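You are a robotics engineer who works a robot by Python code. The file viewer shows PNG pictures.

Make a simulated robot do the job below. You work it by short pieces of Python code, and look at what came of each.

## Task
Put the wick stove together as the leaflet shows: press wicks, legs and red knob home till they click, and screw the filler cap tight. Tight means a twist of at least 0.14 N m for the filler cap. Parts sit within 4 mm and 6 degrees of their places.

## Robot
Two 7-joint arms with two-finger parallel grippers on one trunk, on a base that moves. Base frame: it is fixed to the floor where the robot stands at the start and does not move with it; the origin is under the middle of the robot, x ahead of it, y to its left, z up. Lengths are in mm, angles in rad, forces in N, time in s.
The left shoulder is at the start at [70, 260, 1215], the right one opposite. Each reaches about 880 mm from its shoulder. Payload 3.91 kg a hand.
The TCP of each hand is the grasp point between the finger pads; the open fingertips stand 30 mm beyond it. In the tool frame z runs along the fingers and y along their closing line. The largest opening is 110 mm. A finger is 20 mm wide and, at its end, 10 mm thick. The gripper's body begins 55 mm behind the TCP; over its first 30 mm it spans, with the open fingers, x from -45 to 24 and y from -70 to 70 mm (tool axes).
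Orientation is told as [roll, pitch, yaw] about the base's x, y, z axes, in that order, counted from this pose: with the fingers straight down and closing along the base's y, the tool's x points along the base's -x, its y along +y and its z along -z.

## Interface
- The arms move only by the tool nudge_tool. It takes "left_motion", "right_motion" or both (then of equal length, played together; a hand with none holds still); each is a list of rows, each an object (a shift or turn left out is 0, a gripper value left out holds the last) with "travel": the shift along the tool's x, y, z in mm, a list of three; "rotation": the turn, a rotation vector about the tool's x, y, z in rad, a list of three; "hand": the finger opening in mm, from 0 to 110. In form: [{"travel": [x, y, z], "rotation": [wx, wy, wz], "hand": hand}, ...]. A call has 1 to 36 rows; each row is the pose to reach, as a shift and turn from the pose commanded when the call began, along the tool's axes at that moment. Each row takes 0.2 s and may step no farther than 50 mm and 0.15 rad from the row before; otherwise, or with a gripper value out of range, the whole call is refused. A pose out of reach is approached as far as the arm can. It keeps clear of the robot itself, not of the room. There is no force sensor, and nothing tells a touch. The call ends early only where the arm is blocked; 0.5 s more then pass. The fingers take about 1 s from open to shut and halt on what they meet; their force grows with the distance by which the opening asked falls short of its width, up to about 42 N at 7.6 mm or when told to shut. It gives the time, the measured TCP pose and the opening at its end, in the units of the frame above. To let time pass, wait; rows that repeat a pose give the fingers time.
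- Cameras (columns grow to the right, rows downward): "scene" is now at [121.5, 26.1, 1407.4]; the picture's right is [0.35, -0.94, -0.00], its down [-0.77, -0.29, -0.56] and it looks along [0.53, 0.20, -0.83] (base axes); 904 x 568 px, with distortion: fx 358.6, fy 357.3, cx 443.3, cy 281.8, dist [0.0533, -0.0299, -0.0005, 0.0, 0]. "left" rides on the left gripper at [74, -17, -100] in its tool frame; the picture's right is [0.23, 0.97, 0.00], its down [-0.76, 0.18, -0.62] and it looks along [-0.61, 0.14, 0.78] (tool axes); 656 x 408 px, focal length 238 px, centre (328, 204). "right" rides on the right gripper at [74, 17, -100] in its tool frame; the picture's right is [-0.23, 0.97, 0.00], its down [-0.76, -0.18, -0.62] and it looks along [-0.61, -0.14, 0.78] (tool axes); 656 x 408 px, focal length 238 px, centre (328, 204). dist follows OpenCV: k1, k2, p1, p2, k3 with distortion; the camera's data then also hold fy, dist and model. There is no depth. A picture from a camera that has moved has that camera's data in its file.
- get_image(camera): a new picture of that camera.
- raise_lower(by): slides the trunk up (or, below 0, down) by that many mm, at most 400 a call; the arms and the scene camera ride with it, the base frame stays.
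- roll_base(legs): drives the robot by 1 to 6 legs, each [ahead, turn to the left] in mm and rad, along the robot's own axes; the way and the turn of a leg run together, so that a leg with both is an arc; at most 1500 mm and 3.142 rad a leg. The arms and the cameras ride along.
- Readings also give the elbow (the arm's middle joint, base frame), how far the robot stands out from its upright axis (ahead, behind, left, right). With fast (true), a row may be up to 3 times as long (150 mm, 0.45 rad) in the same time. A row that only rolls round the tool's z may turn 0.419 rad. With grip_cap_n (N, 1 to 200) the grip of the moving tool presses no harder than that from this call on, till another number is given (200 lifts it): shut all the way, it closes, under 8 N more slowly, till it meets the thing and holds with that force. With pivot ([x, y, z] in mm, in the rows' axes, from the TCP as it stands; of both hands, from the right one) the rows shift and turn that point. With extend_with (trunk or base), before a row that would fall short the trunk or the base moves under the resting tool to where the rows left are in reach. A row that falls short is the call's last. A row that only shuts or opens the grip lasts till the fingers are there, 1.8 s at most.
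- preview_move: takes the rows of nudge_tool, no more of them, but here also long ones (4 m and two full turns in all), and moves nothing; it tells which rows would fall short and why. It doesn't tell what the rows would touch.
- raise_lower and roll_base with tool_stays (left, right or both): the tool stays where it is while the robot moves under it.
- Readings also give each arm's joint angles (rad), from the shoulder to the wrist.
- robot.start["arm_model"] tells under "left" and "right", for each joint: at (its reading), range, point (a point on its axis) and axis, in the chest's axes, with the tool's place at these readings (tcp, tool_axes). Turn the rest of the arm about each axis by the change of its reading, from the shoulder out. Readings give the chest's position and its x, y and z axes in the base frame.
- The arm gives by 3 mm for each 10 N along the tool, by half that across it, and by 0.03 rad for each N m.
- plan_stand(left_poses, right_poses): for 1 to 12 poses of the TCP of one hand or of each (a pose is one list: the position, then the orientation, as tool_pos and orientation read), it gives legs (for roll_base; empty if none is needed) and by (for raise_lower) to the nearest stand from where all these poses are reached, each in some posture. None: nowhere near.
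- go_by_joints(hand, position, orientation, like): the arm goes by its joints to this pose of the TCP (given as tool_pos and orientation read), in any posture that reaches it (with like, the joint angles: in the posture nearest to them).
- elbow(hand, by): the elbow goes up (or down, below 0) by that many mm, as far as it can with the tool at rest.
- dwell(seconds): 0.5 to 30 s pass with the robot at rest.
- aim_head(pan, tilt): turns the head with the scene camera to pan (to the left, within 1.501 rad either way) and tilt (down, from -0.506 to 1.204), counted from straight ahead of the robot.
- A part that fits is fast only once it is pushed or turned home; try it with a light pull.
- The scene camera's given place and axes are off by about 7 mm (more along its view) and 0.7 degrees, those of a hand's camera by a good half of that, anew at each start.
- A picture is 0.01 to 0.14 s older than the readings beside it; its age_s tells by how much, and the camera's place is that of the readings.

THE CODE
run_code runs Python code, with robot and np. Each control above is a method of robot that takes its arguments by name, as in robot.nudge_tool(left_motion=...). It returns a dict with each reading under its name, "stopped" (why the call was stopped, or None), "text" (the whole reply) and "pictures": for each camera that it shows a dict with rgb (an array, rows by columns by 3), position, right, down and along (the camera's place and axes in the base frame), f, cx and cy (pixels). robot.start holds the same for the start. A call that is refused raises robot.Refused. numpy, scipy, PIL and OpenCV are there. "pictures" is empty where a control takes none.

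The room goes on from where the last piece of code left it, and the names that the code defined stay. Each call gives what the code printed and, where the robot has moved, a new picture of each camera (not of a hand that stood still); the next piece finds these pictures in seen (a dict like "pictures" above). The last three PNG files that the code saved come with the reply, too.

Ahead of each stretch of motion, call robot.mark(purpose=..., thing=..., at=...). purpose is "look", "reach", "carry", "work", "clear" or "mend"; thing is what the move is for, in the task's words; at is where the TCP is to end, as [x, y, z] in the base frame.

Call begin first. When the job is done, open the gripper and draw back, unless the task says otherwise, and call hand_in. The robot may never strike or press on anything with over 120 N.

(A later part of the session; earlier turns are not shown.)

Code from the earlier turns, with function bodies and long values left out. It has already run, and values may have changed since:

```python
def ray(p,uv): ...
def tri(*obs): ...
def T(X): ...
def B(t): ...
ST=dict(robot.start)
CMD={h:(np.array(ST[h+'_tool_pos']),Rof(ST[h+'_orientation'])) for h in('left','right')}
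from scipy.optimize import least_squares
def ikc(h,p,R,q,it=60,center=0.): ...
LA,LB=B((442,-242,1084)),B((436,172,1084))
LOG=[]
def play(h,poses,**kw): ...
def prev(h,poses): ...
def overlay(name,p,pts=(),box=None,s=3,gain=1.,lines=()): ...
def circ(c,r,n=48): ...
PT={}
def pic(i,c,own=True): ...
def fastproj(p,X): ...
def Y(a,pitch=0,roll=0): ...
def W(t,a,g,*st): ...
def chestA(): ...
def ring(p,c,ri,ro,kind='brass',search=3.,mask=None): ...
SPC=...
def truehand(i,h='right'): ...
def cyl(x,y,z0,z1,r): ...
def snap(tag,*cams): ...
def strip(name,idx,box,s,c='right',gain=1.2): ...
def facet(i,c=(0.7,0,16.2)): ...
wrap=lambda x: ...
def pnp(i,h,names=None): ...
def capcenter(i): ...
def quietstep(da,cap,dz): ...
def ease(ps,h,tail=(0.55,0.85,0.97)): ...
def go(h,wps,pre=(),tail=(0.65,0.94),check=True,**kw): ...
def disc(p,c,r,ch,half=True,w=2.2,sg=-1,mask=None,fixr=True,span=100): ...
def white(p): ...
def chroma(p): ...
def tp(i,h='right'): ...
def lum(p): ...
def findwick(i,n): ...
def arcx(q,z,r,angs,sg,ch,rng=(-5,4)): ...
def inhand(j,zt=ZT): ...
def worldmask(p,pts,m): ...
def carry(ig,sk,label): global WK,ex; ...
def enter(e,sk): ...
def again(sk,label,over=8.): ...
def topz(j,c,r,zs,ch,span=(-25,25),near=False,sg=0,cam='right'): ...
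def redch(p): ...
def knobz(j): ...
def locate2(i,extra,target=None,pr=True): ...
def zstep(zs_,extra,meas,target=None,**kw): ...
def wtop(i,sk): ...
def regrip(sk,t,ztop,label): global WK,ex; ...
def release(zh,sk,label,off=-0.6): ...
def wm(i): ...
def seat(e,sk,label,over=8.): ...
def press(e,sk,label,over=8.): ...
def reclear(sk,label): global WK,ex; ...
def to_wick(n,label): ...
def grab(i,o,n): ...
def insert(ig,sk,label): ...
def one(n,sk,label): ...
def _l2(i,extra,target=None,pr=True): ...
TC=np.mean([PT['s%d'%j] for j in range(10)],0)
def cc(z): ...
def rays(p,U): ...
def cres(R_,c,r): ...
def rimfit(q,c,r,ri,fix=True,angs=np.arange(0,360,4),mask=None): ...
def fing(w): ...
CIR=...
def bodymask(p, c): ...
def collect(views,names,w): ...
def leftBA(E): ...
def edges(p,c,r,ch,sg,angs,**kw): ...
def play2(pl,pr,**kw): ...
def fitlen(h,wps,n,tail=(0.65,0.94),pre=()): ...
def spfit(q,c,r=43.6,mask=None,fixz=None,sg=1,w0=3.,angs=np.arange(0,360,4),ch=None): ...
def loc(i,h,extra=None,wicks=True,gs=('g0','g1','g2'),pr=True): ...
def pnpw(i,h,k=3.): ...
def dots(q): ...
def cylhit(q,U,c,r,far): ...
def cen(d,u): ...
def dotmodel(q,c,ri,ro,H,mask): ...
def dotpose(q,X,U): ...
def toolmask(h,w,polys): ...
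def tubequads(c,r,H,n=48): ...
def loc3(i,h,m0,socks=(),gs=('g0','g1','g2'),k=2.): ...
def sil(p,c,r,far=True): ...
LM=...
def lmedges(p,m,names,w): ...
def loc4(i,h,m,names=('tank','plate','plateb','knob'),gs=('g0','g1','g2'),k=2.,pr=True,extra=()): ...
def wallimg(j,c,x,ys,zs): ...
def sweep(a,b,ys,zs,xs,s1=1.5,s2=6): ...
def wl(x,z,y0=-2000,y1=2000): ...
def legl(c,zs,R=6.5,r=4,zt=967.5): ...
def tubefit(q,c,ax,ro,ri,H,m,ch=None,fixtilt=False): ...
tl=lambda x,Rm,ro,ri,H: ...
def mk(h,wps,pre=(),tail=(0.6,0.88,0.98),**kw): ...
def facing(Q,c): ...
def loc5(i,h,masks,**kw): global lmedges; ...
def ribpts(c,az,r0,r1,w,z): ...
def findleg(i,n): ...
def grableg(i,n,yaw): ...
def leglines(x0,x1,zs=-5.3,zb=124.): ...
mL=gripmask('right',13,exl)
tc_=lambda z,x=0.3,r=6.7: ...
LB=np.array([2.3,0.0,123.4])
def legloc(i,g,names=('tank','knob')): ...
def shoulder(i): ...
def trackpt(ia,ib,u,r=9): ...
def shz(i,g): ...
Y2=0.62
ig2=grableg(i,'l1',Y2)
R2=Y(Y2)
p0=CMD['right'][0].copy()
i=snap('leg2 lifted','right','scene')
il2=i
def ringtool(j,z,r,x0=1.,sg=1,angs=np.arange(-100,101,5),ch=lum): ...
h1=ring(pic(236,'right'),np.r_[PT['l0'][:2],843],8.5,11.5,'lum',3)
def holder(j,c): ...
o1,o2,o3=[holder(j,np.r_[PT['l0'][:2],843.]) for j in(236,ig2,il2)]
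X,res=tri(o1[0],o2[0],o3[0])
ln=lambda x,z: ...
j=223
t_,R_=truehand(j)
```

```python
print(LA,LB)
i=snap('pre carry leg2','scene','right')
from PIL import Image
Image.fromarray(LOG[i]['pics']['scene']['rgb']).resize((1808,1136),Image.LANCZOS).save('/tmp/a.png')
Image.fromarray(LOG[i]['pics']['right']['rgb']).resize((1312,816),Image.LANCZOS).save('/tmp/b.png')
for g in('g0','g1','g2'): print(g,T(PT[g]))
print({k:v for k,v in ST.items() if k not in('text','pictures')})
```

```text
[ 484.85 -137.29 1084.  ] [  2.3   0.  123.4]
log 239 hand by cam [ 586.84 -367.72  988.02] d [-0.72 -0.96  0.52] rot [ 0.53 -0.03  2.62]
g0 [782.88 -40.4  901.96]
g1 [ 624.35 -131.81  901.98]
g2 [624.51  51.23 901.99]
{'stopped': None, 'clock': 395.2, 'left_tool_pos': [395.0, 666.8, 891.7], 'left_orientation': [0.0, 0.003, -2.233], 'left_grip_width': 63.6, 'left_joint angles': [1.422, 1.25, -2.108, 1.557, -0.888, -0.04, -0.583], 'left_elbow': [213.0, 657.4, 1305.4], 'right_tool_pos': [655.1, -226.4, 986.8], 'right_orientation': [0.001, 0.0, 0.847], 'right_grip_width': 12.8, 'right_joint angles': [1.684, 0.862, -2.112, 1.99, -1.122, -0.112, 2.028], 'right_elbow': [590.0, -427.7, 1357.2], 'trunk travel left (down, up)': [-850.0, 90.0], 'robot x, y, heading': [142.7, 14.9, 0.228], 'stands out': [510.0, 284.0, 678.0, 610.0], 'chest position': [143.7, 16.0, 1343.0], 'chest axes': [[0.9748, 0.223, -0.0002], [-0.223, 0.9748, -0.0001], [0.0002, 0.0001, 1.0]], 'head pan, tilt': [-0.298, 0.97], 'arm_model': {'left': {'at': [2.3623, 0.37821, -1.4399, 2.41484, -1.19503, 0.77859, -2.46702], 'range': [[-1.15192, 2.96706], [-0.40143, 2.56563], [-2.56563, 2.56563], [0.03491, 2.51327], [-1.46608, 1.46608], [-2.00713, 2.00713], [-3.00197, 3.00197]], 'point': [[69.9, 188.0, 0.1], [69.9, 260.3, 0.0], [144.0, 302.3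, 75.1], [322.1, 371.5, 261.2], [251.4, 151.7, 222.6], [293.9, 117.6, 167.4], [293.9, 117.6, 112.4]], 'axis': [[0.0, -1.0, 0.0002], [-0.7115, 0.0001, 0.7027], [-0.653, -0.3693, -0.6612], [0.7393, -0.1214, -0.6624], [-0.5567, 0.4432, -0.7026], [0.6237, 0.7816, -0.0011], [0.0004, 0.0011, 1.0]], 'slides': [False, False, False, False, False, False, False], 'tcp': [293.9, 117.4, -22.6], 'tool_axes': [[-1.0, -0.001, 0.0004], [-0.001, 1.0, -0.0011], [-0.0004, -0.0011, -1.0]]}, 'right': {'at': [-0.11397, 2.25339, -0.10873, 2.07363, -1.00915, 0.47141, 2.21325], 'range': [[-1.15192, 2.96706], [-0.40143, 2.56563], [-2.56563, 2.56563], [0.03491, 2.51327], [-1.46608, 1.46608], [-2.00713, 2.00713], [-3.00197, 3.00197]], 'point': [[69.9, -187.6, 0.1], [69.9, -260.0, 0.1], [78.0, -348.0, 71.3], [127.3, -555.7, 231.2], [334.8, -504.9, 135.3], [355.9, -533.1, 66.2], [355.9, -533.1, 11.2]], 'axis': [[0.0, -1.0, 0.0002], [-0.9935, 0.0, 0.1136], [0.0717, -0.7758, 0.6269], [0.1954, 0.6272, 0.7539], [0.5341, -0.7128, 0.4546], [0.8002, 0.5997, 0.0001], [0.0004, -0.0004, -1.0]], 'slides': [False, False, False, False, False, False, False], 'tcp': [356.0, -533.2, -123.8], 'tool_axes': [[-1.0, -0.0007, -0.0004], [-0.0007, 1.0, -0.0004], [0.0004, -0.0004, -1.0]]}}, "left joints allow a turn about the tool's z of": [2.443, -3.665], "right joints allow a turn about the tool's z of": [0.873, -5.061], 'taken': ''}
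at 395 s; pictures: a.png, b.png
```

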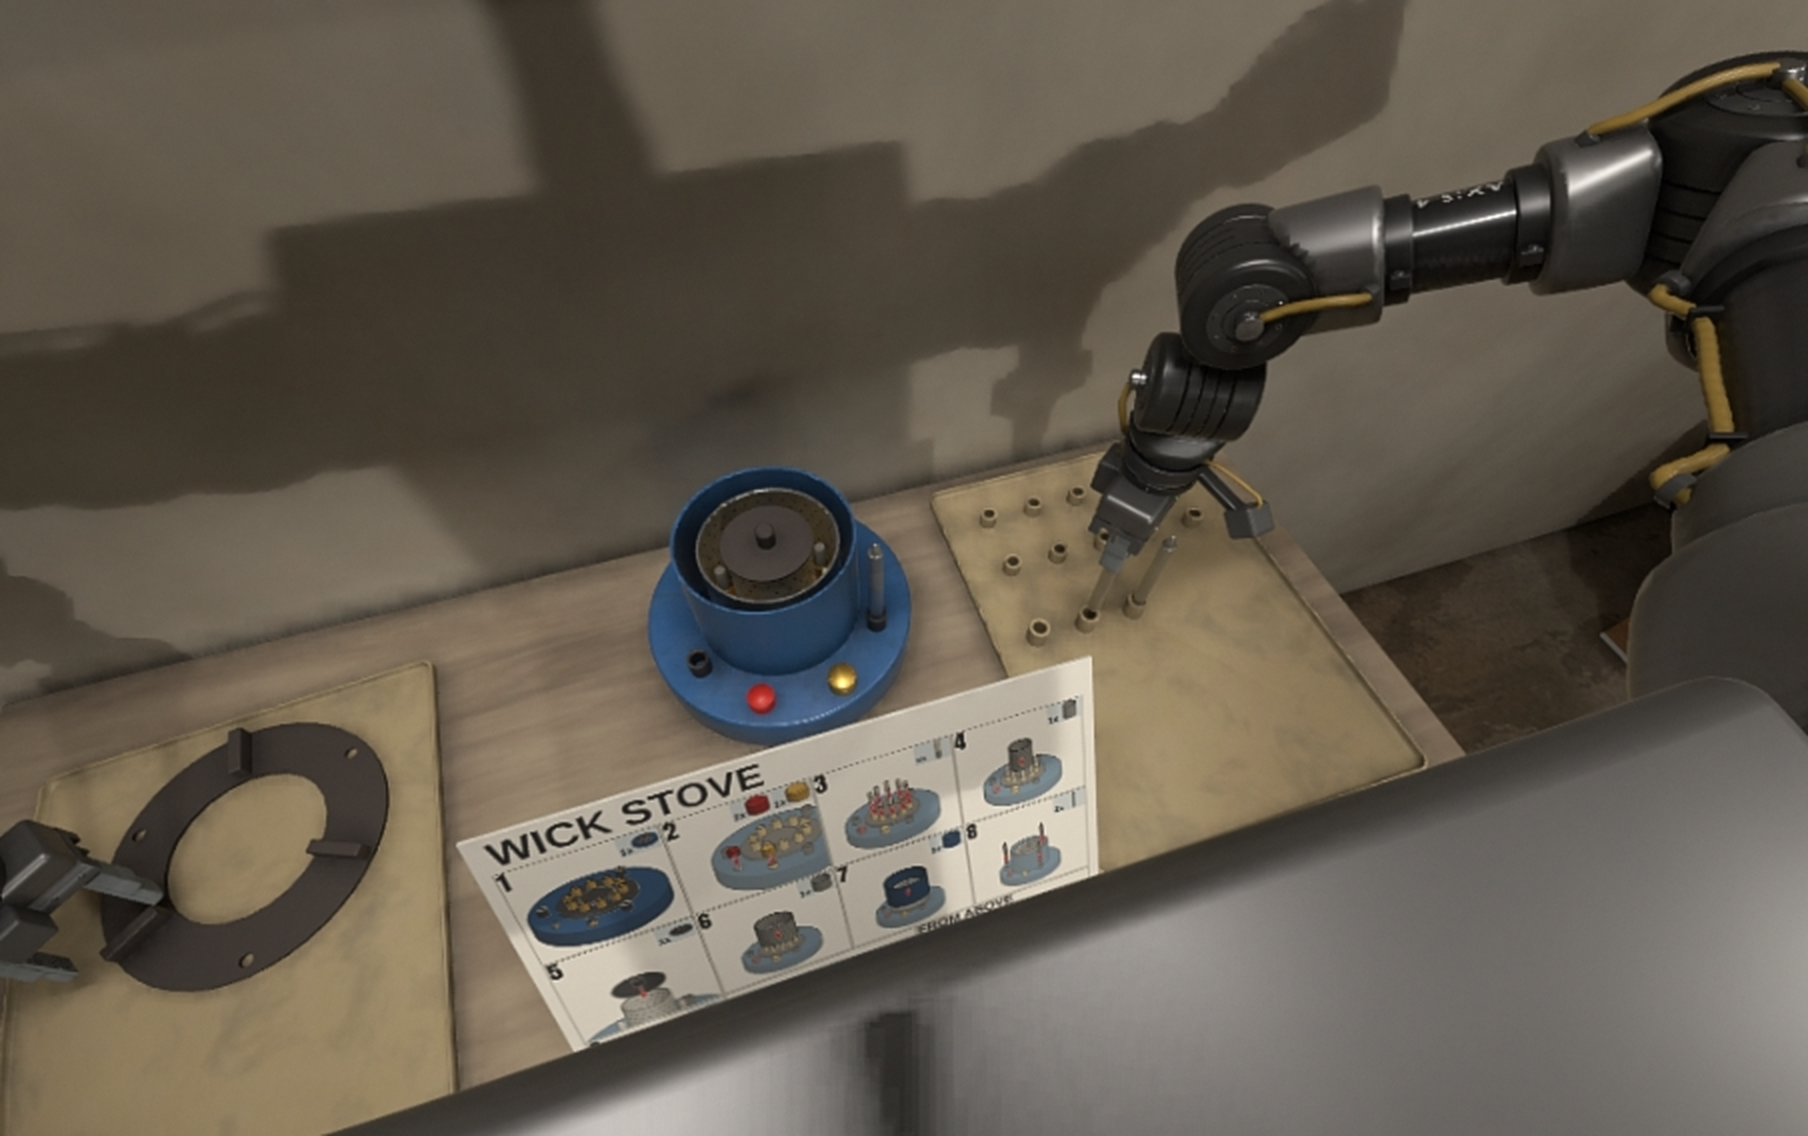

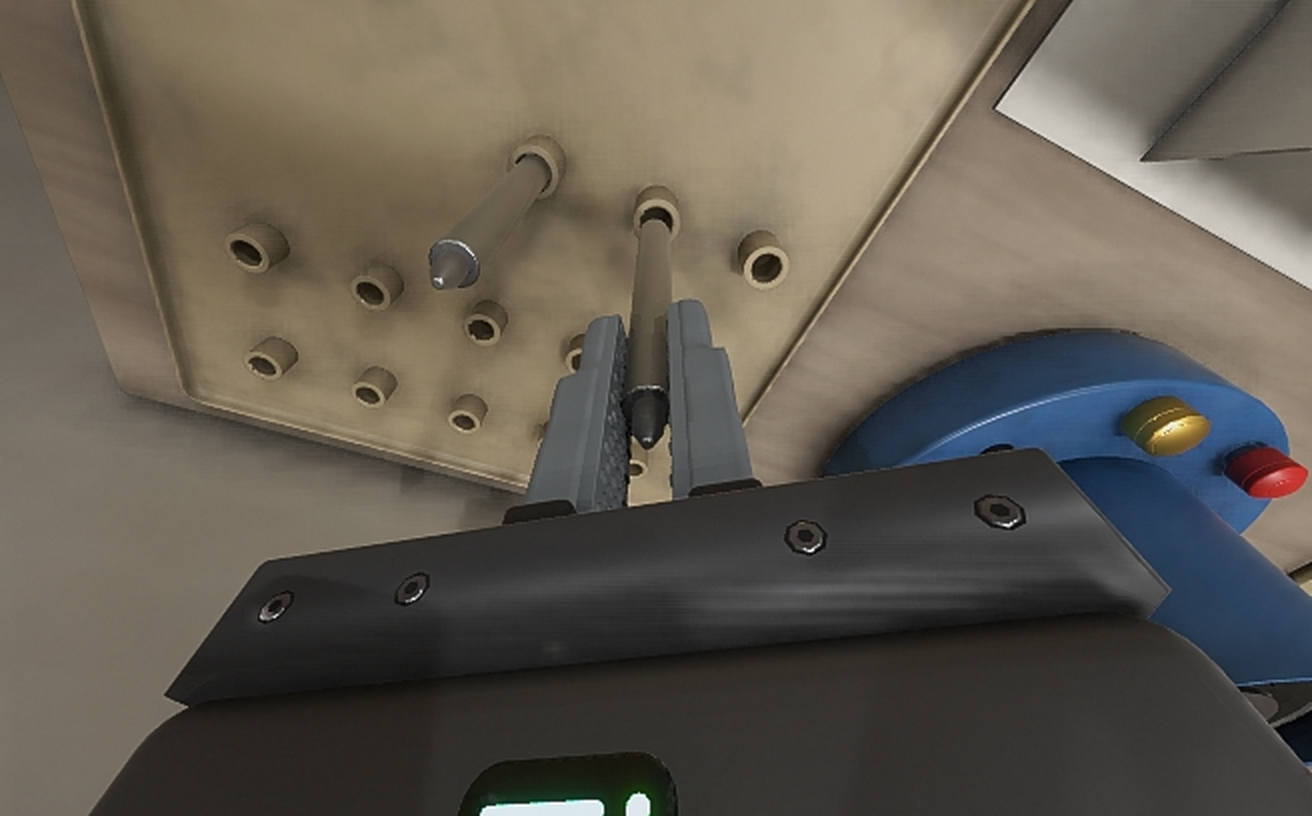

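```python
LB=np.array([1.3,0.1,123.4])
robot.mark(purpose='carry',thing='leg 2',at=B((783,-40.4,1030)).tolist())
r=go('right',[W((600,-355,1012),.58,0),W((685,-280,1044),.32,0),W((765,-165,1046),0.06,0)],tail=(0.6,0.88,0.98))
i=snap('leg2 mid','scene','right')
Image.fromarray(LOG[i]['pics']['scene']['rgb']).resize((1808,1136),Image.LANCZOS).save('/tmp/a.png')
Image.fromarray(LOG[i]['pics']['right']['rgb']).resize((1312,816),Image.LANCZOS).save('/tmp/b.png')
print(ST['right_joint angles'],ST['chest position'])
```

```text
right T [ 763.92 -165.1  1045.5 ] err [-1.08 -0.1  -0.5 ] rot [-2.88 -0.84  1.  ] w 12.8 t 397.7
log 240 hand by cam [ 765.69 -164.93 1046.83] d [0.69 0.07 0.83] rot [-2.13  0.02  3.83]
[1.688, 0.175, -1.988, 1.166, -1.25, 0.26, 2.519] [142.7, 17.2, 1342.6]
at 398 s; pictures: scene, right, a.png, b.png
```

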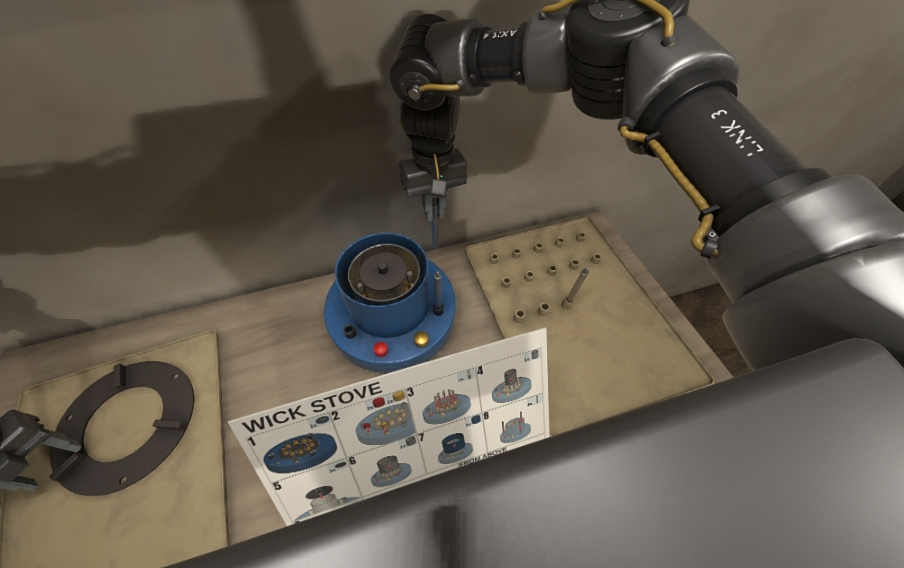

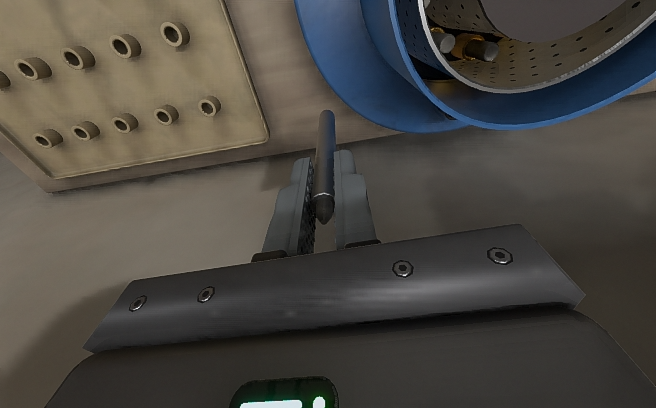

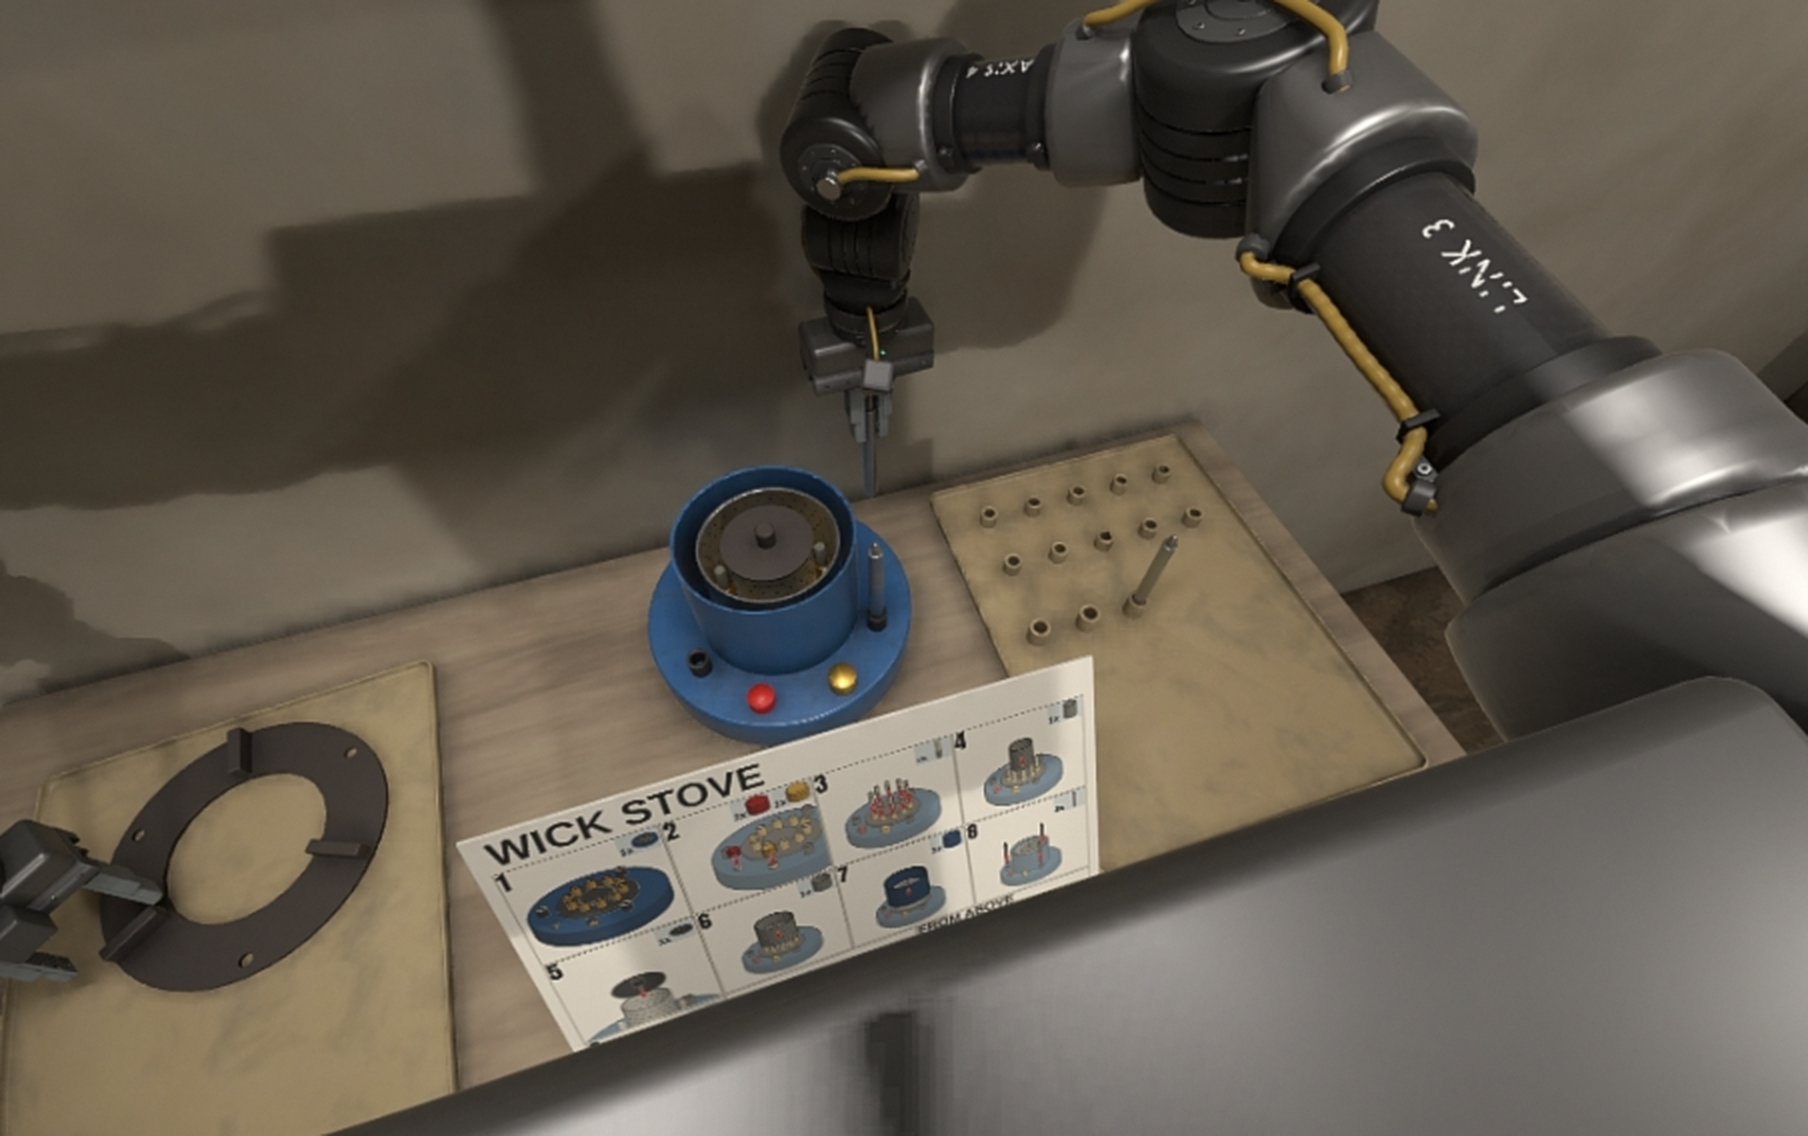

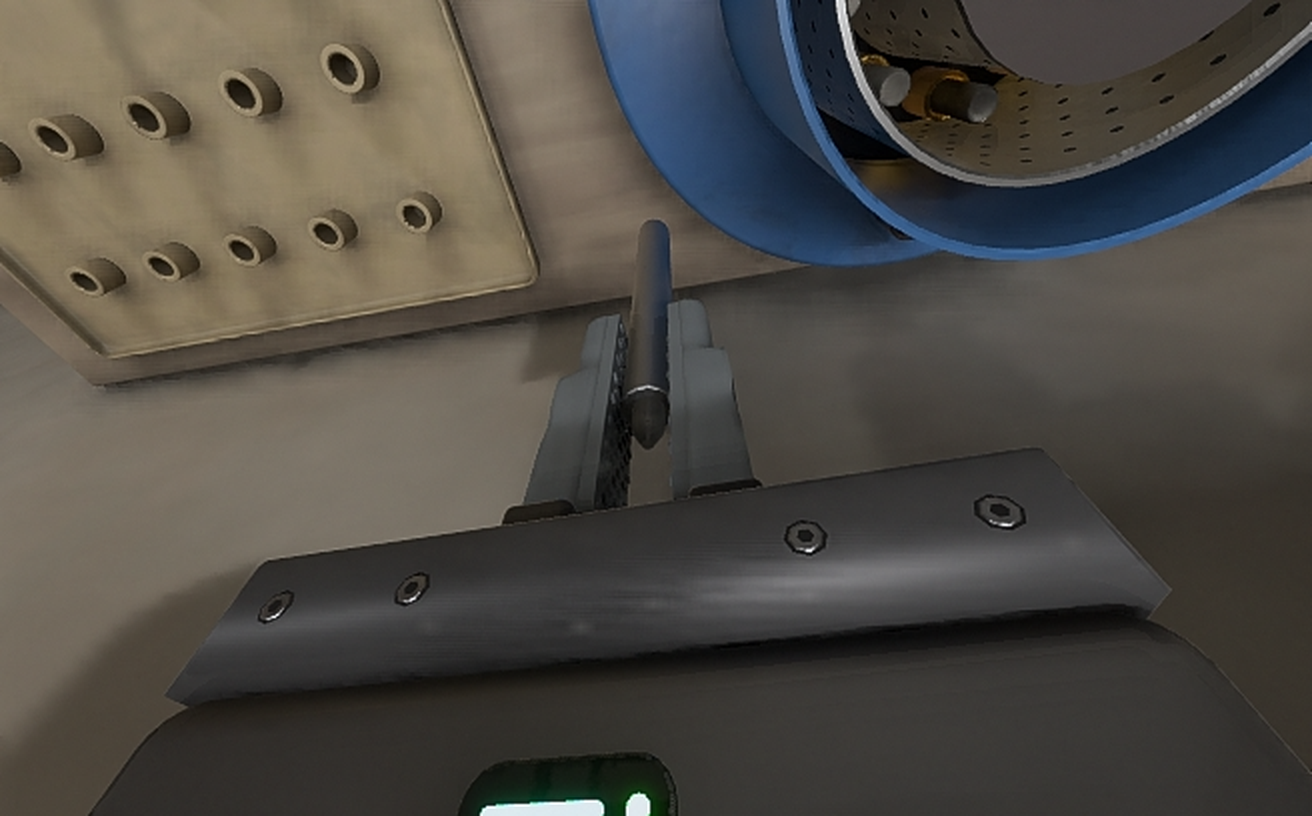

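```python
def zoom(name,rgb,box,s,lo=None,hi=None):
    a=rgb[box[1]:box[3],box[0]:box[2]].astype(float)
    lo=np.percentile(a,1) if lo is None else lo;hi=np.percentile(a,99) if hi is None else hi
    a=np.clip((a-lo)/(hi-lo),0,1)*255
    Image.fromarray(a.astype('uint8')).resize((a.shape[1]*s,a.shape[0]*s),Image.BICUBIC).save('/tmp/'+name+'.png')
zoom('a',LOG[240]['pics']['scene']['rgb'],(420,190,500,270),12,40,130)
zoom('b',LOG[240]['pics']['right']['rgb'],(230,130,310,210),12,40,130)
zoom('c',LOG[239]['pics']['scene']['rgb'],(420,190,500,270),12,40,130)
```

```text
at 398 s; pictures: a.png, b.png, c.png
```

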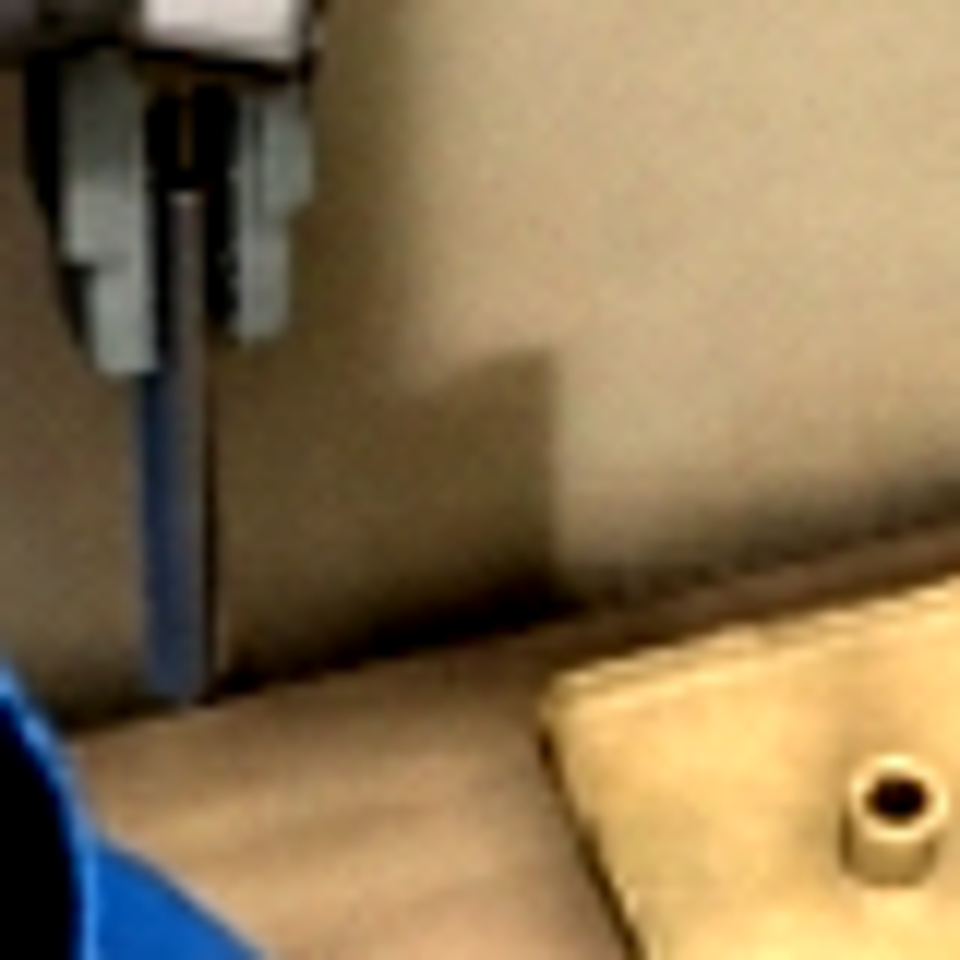

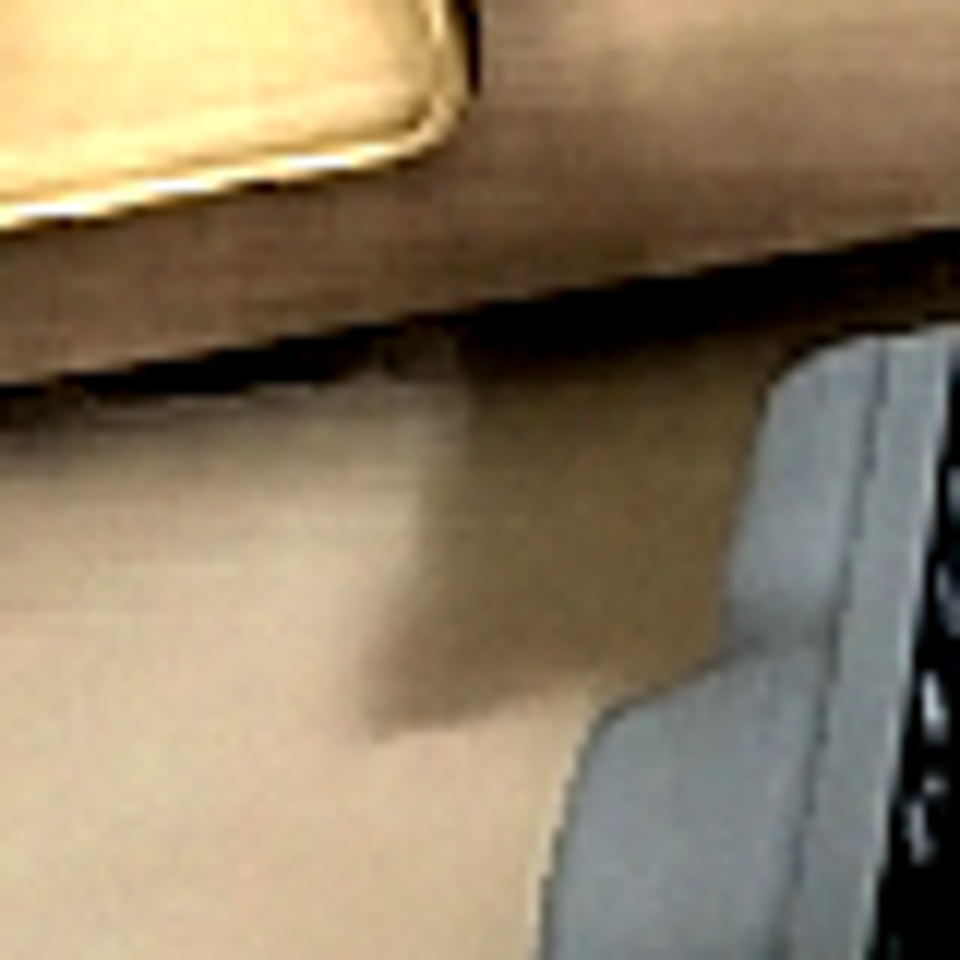

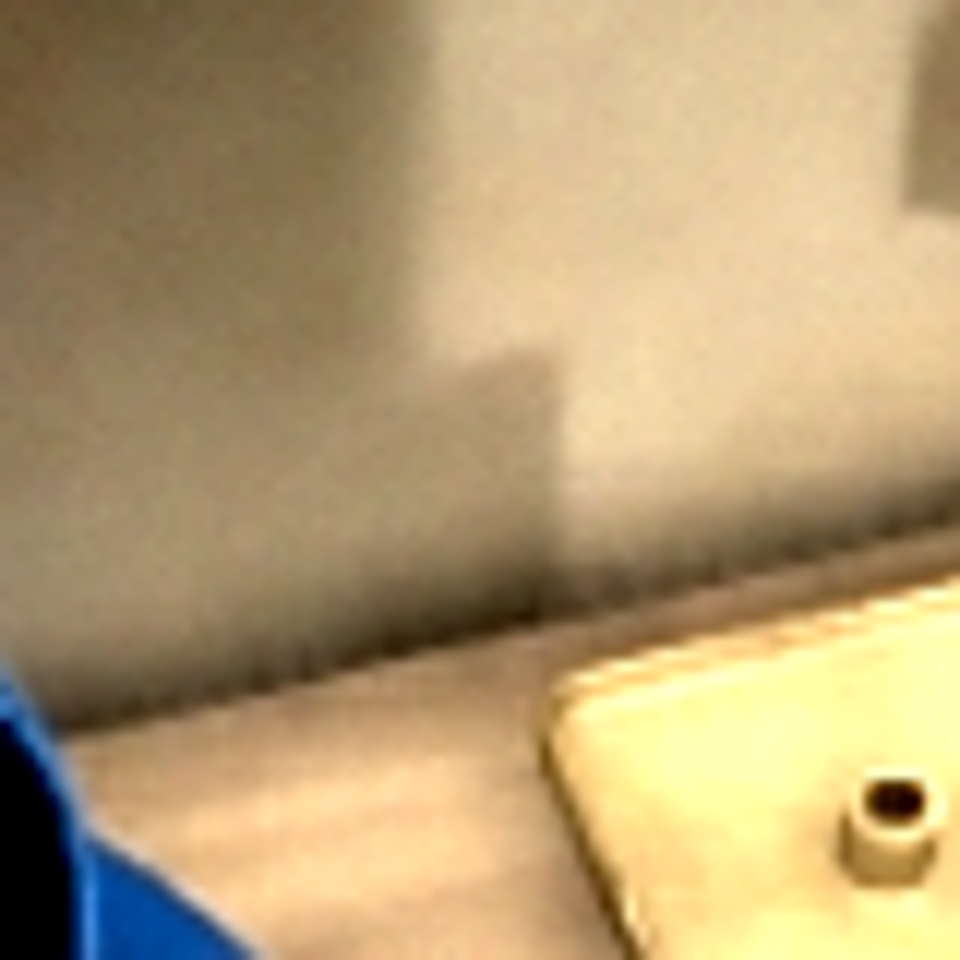

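```python
us=(420+557/12-.5,190+342/12-.5);ur=(230+352/12-.5,130+748/12-.5)
X,e=tri((pic(240,'scene'),us),(pic(240,'right'),ur));print(T(X),e)
us=(420+548/12-.5,190+712/12-.5);ur=(230+468/12-.5,130+128/12-.5)
X,e=tri((pic(240,'scene'),us),(pic(240,'right'),ur));print('tray corner',T(X),e)
p=pic(240,'right')
for uv in((230,130+388/12),(310,130+230/12),(52,193),(400,133)):
    o,d=ray(p,uv);X=o+d*(823-o[2])/d[2];print(T(X))
# wrist geometry at target
ps=mk('right',[W((778,-100,1044),0.02,0),W((783,-55,1038),0,0),W((783,-40.4,1030),0,0)])
print(prev('right',ps))
c,A=chestA();q=np.array(ST['right_joint angles'])
for p_,R_,g in [(CMD['right'][0],CMD['right'][1],0)]+ps+[(B((783,-40.4,1003)),Y(0),0)]:
    q,e,P_=ikc('right',A.T@(p_-c),A.T@R_,q,15,.05);q,e,P_=ikc('right',A.T@(p_-c),A.T@R_,q,15);P_=P_@A.T+c
    print(q.round(2),[T(x).round(0) for x in P_[3:]])
```

```text
[ 860.64 -273.5   886.23] [0.8, 0.8]
tray corner [ 820.8  -262.04  814.5 ] [0.5, 0.5]
[ 842.39 -329.15  823.  ]
[ 840.77 -204.08  823.  ]
[ 848.99 -651.43  823.  ]
[837.11 -74.94 823.  ]
every row is in reach
[ 1.68  0.18 -1.96  1.16 -1.27  0.24  2.5 ] [array([ 589., -315., 1370.]), array([ 750., -155., 1311.]), array([ 765., -165., 1236.]), array([ 765., -165., 1181.])]
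[ 1.66  0.09 -1.94  1.04 -1.3   0.25  2.5 ] [array([ 592., -281., 1364.]), array([ 756., -122., 1311.]), array([ 772., -133., 1235.]), array([ 772., -133., 1180.])]
[ 1.64 -0.01 -1.94  0.91 -1.32  0.28  2.49] [array([ 591., -244., 1357.]), array([ 761.,  -89., 1309.]), array([ 778., -102., 1234.]), array([ 778., -102., 1179.])]
[ 1.61 -0.12 -1.96  0.74 -1.33  0.32  2.45] [array([ 585., -201., 1347.]), array([ 763.,  -55., 1305.]), array([ 782.,  -70., 1231.]), array([ 782.,  -70., 1176.])]
[ 1.59 -0.19 -1.98  0.62 -1.33  0.35  2.42] [array([ 579., -174., 1338.]), array([ 763.,  -35., 1297.]), array([ 782.,  -52., 1224.]), array([ 782.,  -52., 1169.])]
[ 1.58 -0.23 -2.01  0.56 -1.33  0.38  2.41] [array([ 574., -160., 1333.]), array([ 762.,  -25., 1293.]), array([ 783.,  -44., 1221.]), array([ 783.,  -44., 1166.])]
[ 1.58 -0.25 -2.03  0.54 -1.33  0.39  2.41] [array([ 573., -155., 1331.]), array([ 761.,  -21., 1292.]), array([ 783.,  -41., 1220.]), array([ 783.,  -41., 1165.])]
[ 1.58 -0.25 -2.03  0.54 -1.33  0.4   2.41] [array([ 572., -154., 1331.]), array([ 761.,  -20., 1292.]), array([ 783.,  -40., 1220.]), array([ 783.,  -40., 1165.])]
[ 1.53 -0.28 -2.09  0.48 -1.28  0.43  2.4 ] [array([ 568., -146., 1312.]), array([ 759.,  -19., 1264.]), array([ 783.,  -40., 1193.]), array([ 783.,  -40., 1138.])]
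at 398 s; pictures: scene
```

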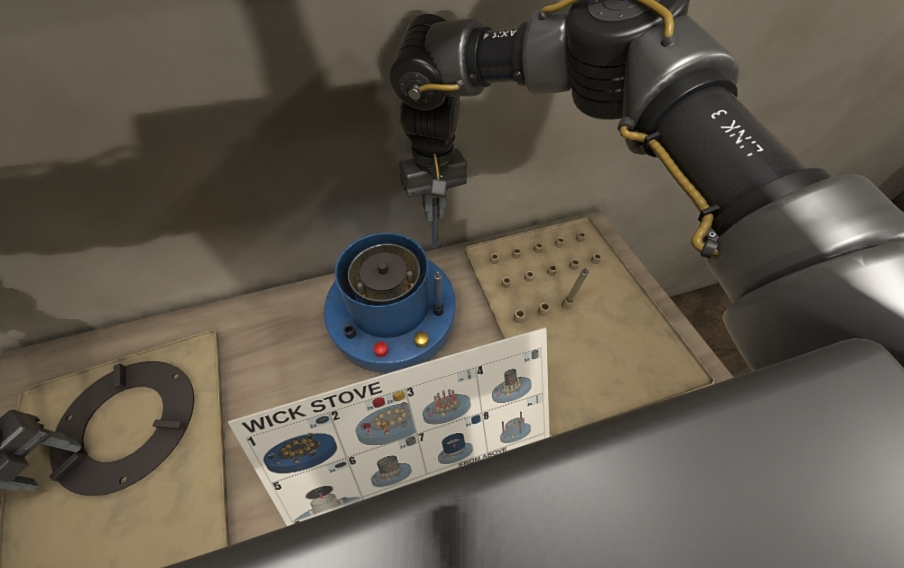

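```python
print(LM)
print({k:T(v).round(1) for k,v in PT.items() if k[0] in 's'})
```

```text
{'tank': {'c': array([669.18, 111.78, 875.85]), 'r': np.float64(139.47243934404892), 'ch': <function chroma at 0x7f2aa4e2eb60>, 'sg': -1, 'far': True}, 'plate': {'c': array([669.18, 111.78, 889.41]), 'r': np.float64(80.3655376911193), 'ch': <function chroma at 0x7f2aa4e2eb60>, 'sg': 1, 'far': True}, 'plateb': {'c': array([669.18, 111.78, 884.01]), 'r': np.float64(80.21670325717238), 'ch': <function chroma at 0x7f2aa4e2eb60>, 'sg': 1, 'far': False}, 'knob': {'c': array([553.27, 126.8 , 901.77]), 'r': np.float64(12.685779243015888), 'ch': <function redch at 0x7f2aa4d3c040>, 'sg': -1, 'far': True}, 'spr': {'c': array([669.18, 111.78, 993.8 ]), 'r': 43.6, 'ch': <function lum at 0x7f2aa4e51440>, 'sg': 0, 'far': True}}
{'s0': array([731.1, -40.4, 914.4]), 's1': array([720.7, -72. , 914.3]), 's2': array([693.8, -91.5, 914.3]), 's3': array([660.6, -91.5, 914.3]), 's4': array([633.7, -71.9, 914.3]), 's5': array([623.5, -40.3, 914.4]), 's6': array([633.8,  -8.6, 914.3]), 's7': array([660.7,  10.8, 914.3]), 's8': array([693.9,  10.8, 914.3]), 's9': array([720.8,  -8.8, 914.3]), 'stem': array([567.6,   0.2, 895.8]), 'stemb': array([567.6,   0.2, 884.7])}
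at 398 s; pictures: none, as the robot has not moved
```

```python
i=240
mm=mL.copy()
p=pic(i,'right')
mc=mL.copy();worldmask(p,cyl(*TC[:2],880,1004,88),mc)
t,Rh=loc4(i,'right',mc,names=('tank',),gs=(),k=1.3)
p=pic(i,'right')
CAS=B((677.15,-40.9,1002.8))
o=rimfit(p,CAS,86.3,83.7,mask=mL);print(T(o[0]),o[1:])
print([k for k in PT])
overlay('/tmp/a.png',p,lines=[circ(CAS,86.3,96),circ(CAS,83.7,96),circ(LM['tank']['c'],139.47,96),circ(LM['spr']['c'],43.6),circ(PT['g0'],10.2)]+[circ(PT[k],6) for k in PT if k[0] in 'wh'],s=2,gain=1.2)
```

```text
loc [('tank', 35, 0.01, 0.1)] true-cmd [-0.88  0.1  -1.45] rot [-3.6  0.3  4. ]
[677.74 -37.96 999.17] (29, 30, np.float64(0.17920917286841131))
['cap', 'g0', 'g1', 'g2', 'knob', 'l0', 'l1', 'l2', 'leafTR', 'neck', 's0', 's1', 's2', 's3', 's4', 's5', 's6', 's7', 's8', 's9', 'stem', 'tblFR', 'trayNR', 'w0', 'w1', 'w2', 'w3', 'w4', 'w5', 'w6', 'w7', 'w8', 'w9', 'stemb', 'ts8', 'ts7', 'ts9', 'ts6', 'ts0', 'ts5', 'ts1', 'ts4', 'ts2', 'ts3']
at 398 s; pictures: a.png
```

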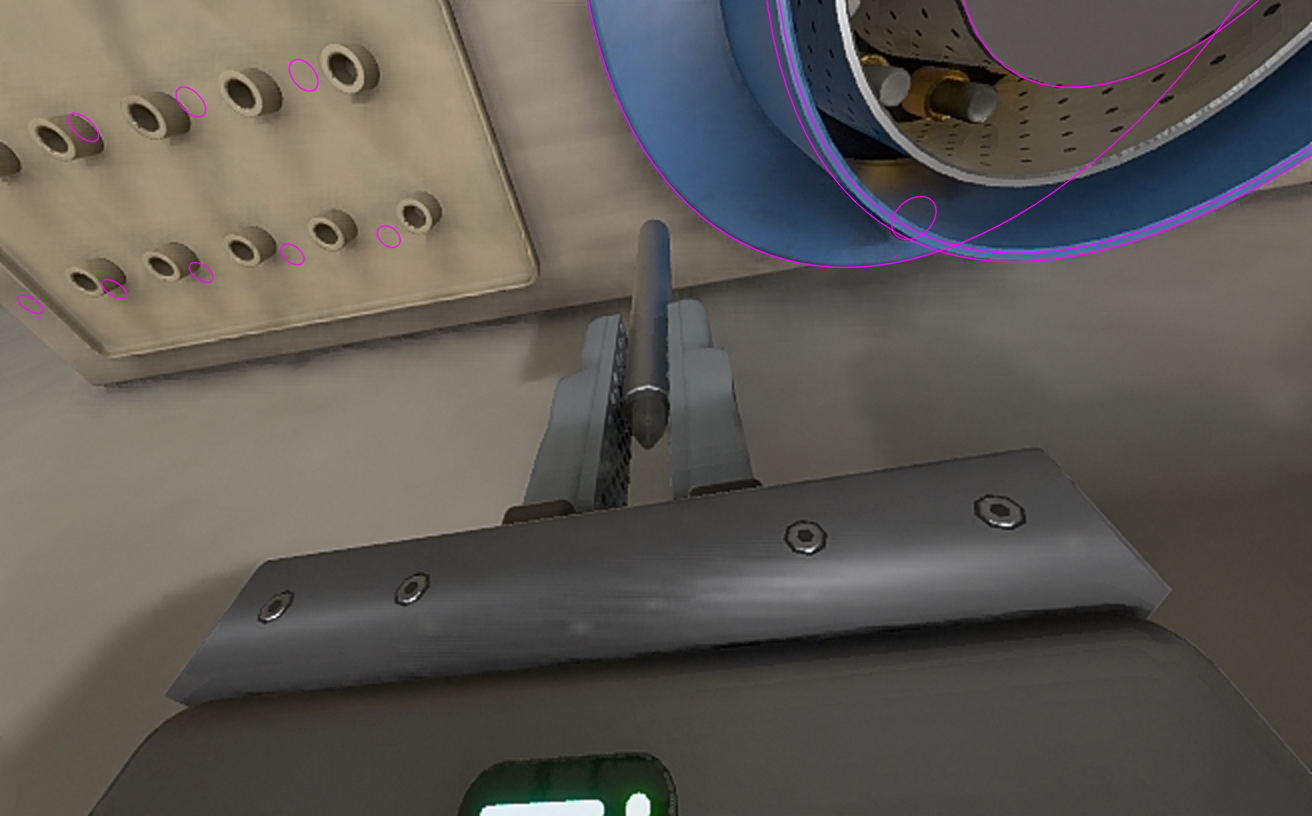

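```python
print({k:(v if not isinstance(v,dict) else v) for k,v in CIR.items()} if isinstance(CIR,dict) else CIR)
for k in('ts0','ts1','ts9','ts2','ts8'): print(k,T(PT[k]))
print([(j,LOG[j].get('tag'),list(LOG[j]['pics'])) for j in range(195,241)])
print(SPC)
```

```text
{'sp': [array([254.65, 427.97, 835.77]), np.float64(43.52616023713073), 1, 'lum'], 'ro': [array([469.11, 606.03, 831.01]), np.float64(119.85030654074701), 1, 'lum'], 'ri': [array([469.11, 606.03, 831.01]), np.float64(67.88310073399747), -1, 'lum'], 'kn': [array([254.54, 426.32, 855.78]), 8.0, 0, 'lum']}
ts0 [731.06 -40.44 942.46]
ts1 [720.72 -71.99 942.37]
ts9 [720.82  -8.78 942.44]
ts2 [693.79 -91.49 942.37]
ts8 [693.94  10.82 942.38]
[(195, 'press s2', ['right']), (196, 'released s2', ['right']), (197, 'w4 hover', ['scene', 'right']), (198, 'w4 grip', ['right']), (199, 'hover s3', ['right']), (200, 'in s3', ['right']), (201, 'press s3', ['right']), (202, 'released s3', ['right']), (203, 'inner hover', ['scene', 'right']), (204, 'inner grip', ['right']), (205, 'inner over', ['scene', 'right']), (206, 'inner down', ['scene', 'right']), (207, 'left tray', ['scene', 'left']), (208, 'inner placed', ['scene', 'right']), (209, 'spreader hover', ['scene', 'right', 'left']), (210, 'spreader grip', ['left']), (211, 'spreader over', ['scene', 'left']), (212, 'spreader down', ['scene', 'left']), (213, 'spreader placed', ['scene', 'left']), (214, 'outer hover', ['scene', 'right']), (215, 'casing hover', ['left']), (216, 'outer hover', ['right']), (217, 'outer grip', ['right']), (218, 'outer over', ['scene', 'right']), (219, 'outer at wicks', ['scene', 'right']), (220, 'outer in', ['right']), (221, 'outer down', ['scene', 'right']), (222, 'outer placed', ['scene', 'right']), (223, 'casing hover', ['scene', 'right',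 'left']), (224, 'casing grip', ['left']), (225, 'casing over', ['scene', 'left']), (226, 'casing low', ['scene', 'left']), (227, 'casing down', ['scene', 'left']), (228, 'casing placed', ['scene', 'left']), (229, 'ring hover', ['scene', 'right', 'left']), (230, 'l0 grip', ['right']), (231, 'leg1 hover', ['scene', 'right']), (232, 'leg1 in', ['scene', 'right']), (233, 'leg1 press', ['right']), (234, 'leg1 pull', ['right']), (235, 'leg1 released', ['scene', 'right']), (236, 'leg2 hover', ['scene', 'right']), (237, 'l1 grip', ['right']), (238, 'leg2 lifted', ['scene', 'right']), (239, 'pre carry leg2', ['right', 'scene']), (240, 'leg2 mid', ['right', 'scene'])]
{'scene': array([0.5, 0.5, 0.5, 0. , 0. , 0. ]), 'right': array([0.7, 0.7, 0.7, 0. , 0. , 0. ]), 'left': array([0.7, 0.7, 0.7, 0. , 0. , 0. ])}
at 398 s; pictures: none, as the robot has not moved
```

```python
r=go('right',[W((781,-100,1043),0.02,0),W((785,-58,1038),0,0),W((785,-40.2,1031),0,0)],tail=(0.6,0.88,0.98),step=32)
i=snap('leg2 hover g0','scene','right')
print(ST['right_joint angles'],ST['chest position'])
Image.fromarray(LOG[i]['pics']['scene']['rgb']).resize((1808,1136),Image.LANCZOS).save('/tmp/a.png')
p=pic(i,'right')
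overlay('/tmp/b.png',p,lines=[circ(CAS,86.3,96),circ(CAS,83.7,96),circ(LM['tank']['c'],139.47,96),circ(LM['spr']['c'],43.6),circ(PT['g0'],10.2)]+[circ(PT[k],5) for k in ('ts0','ts1','ts9')],s=2,gain=1.2)
```

```text
right T [ 785.51  -39.86 1031.4 ] err [0.51 0.34 0.4 ] rot [-2.48 -2.62  2.  ] w 12.8 t 399.6
log 241 hand by cam [ 785.11  -39.75 1031.84] d [0.11 0.45 0.84] rot [-4.5  -2.21  1.13]
[1.62, -0.251, -2.15, 0.614, -1.246, 0.501, 2.505] [143.9, 16.2, 1338.3]
at 400 s; pictures: scene, right, a.png, b.png
```

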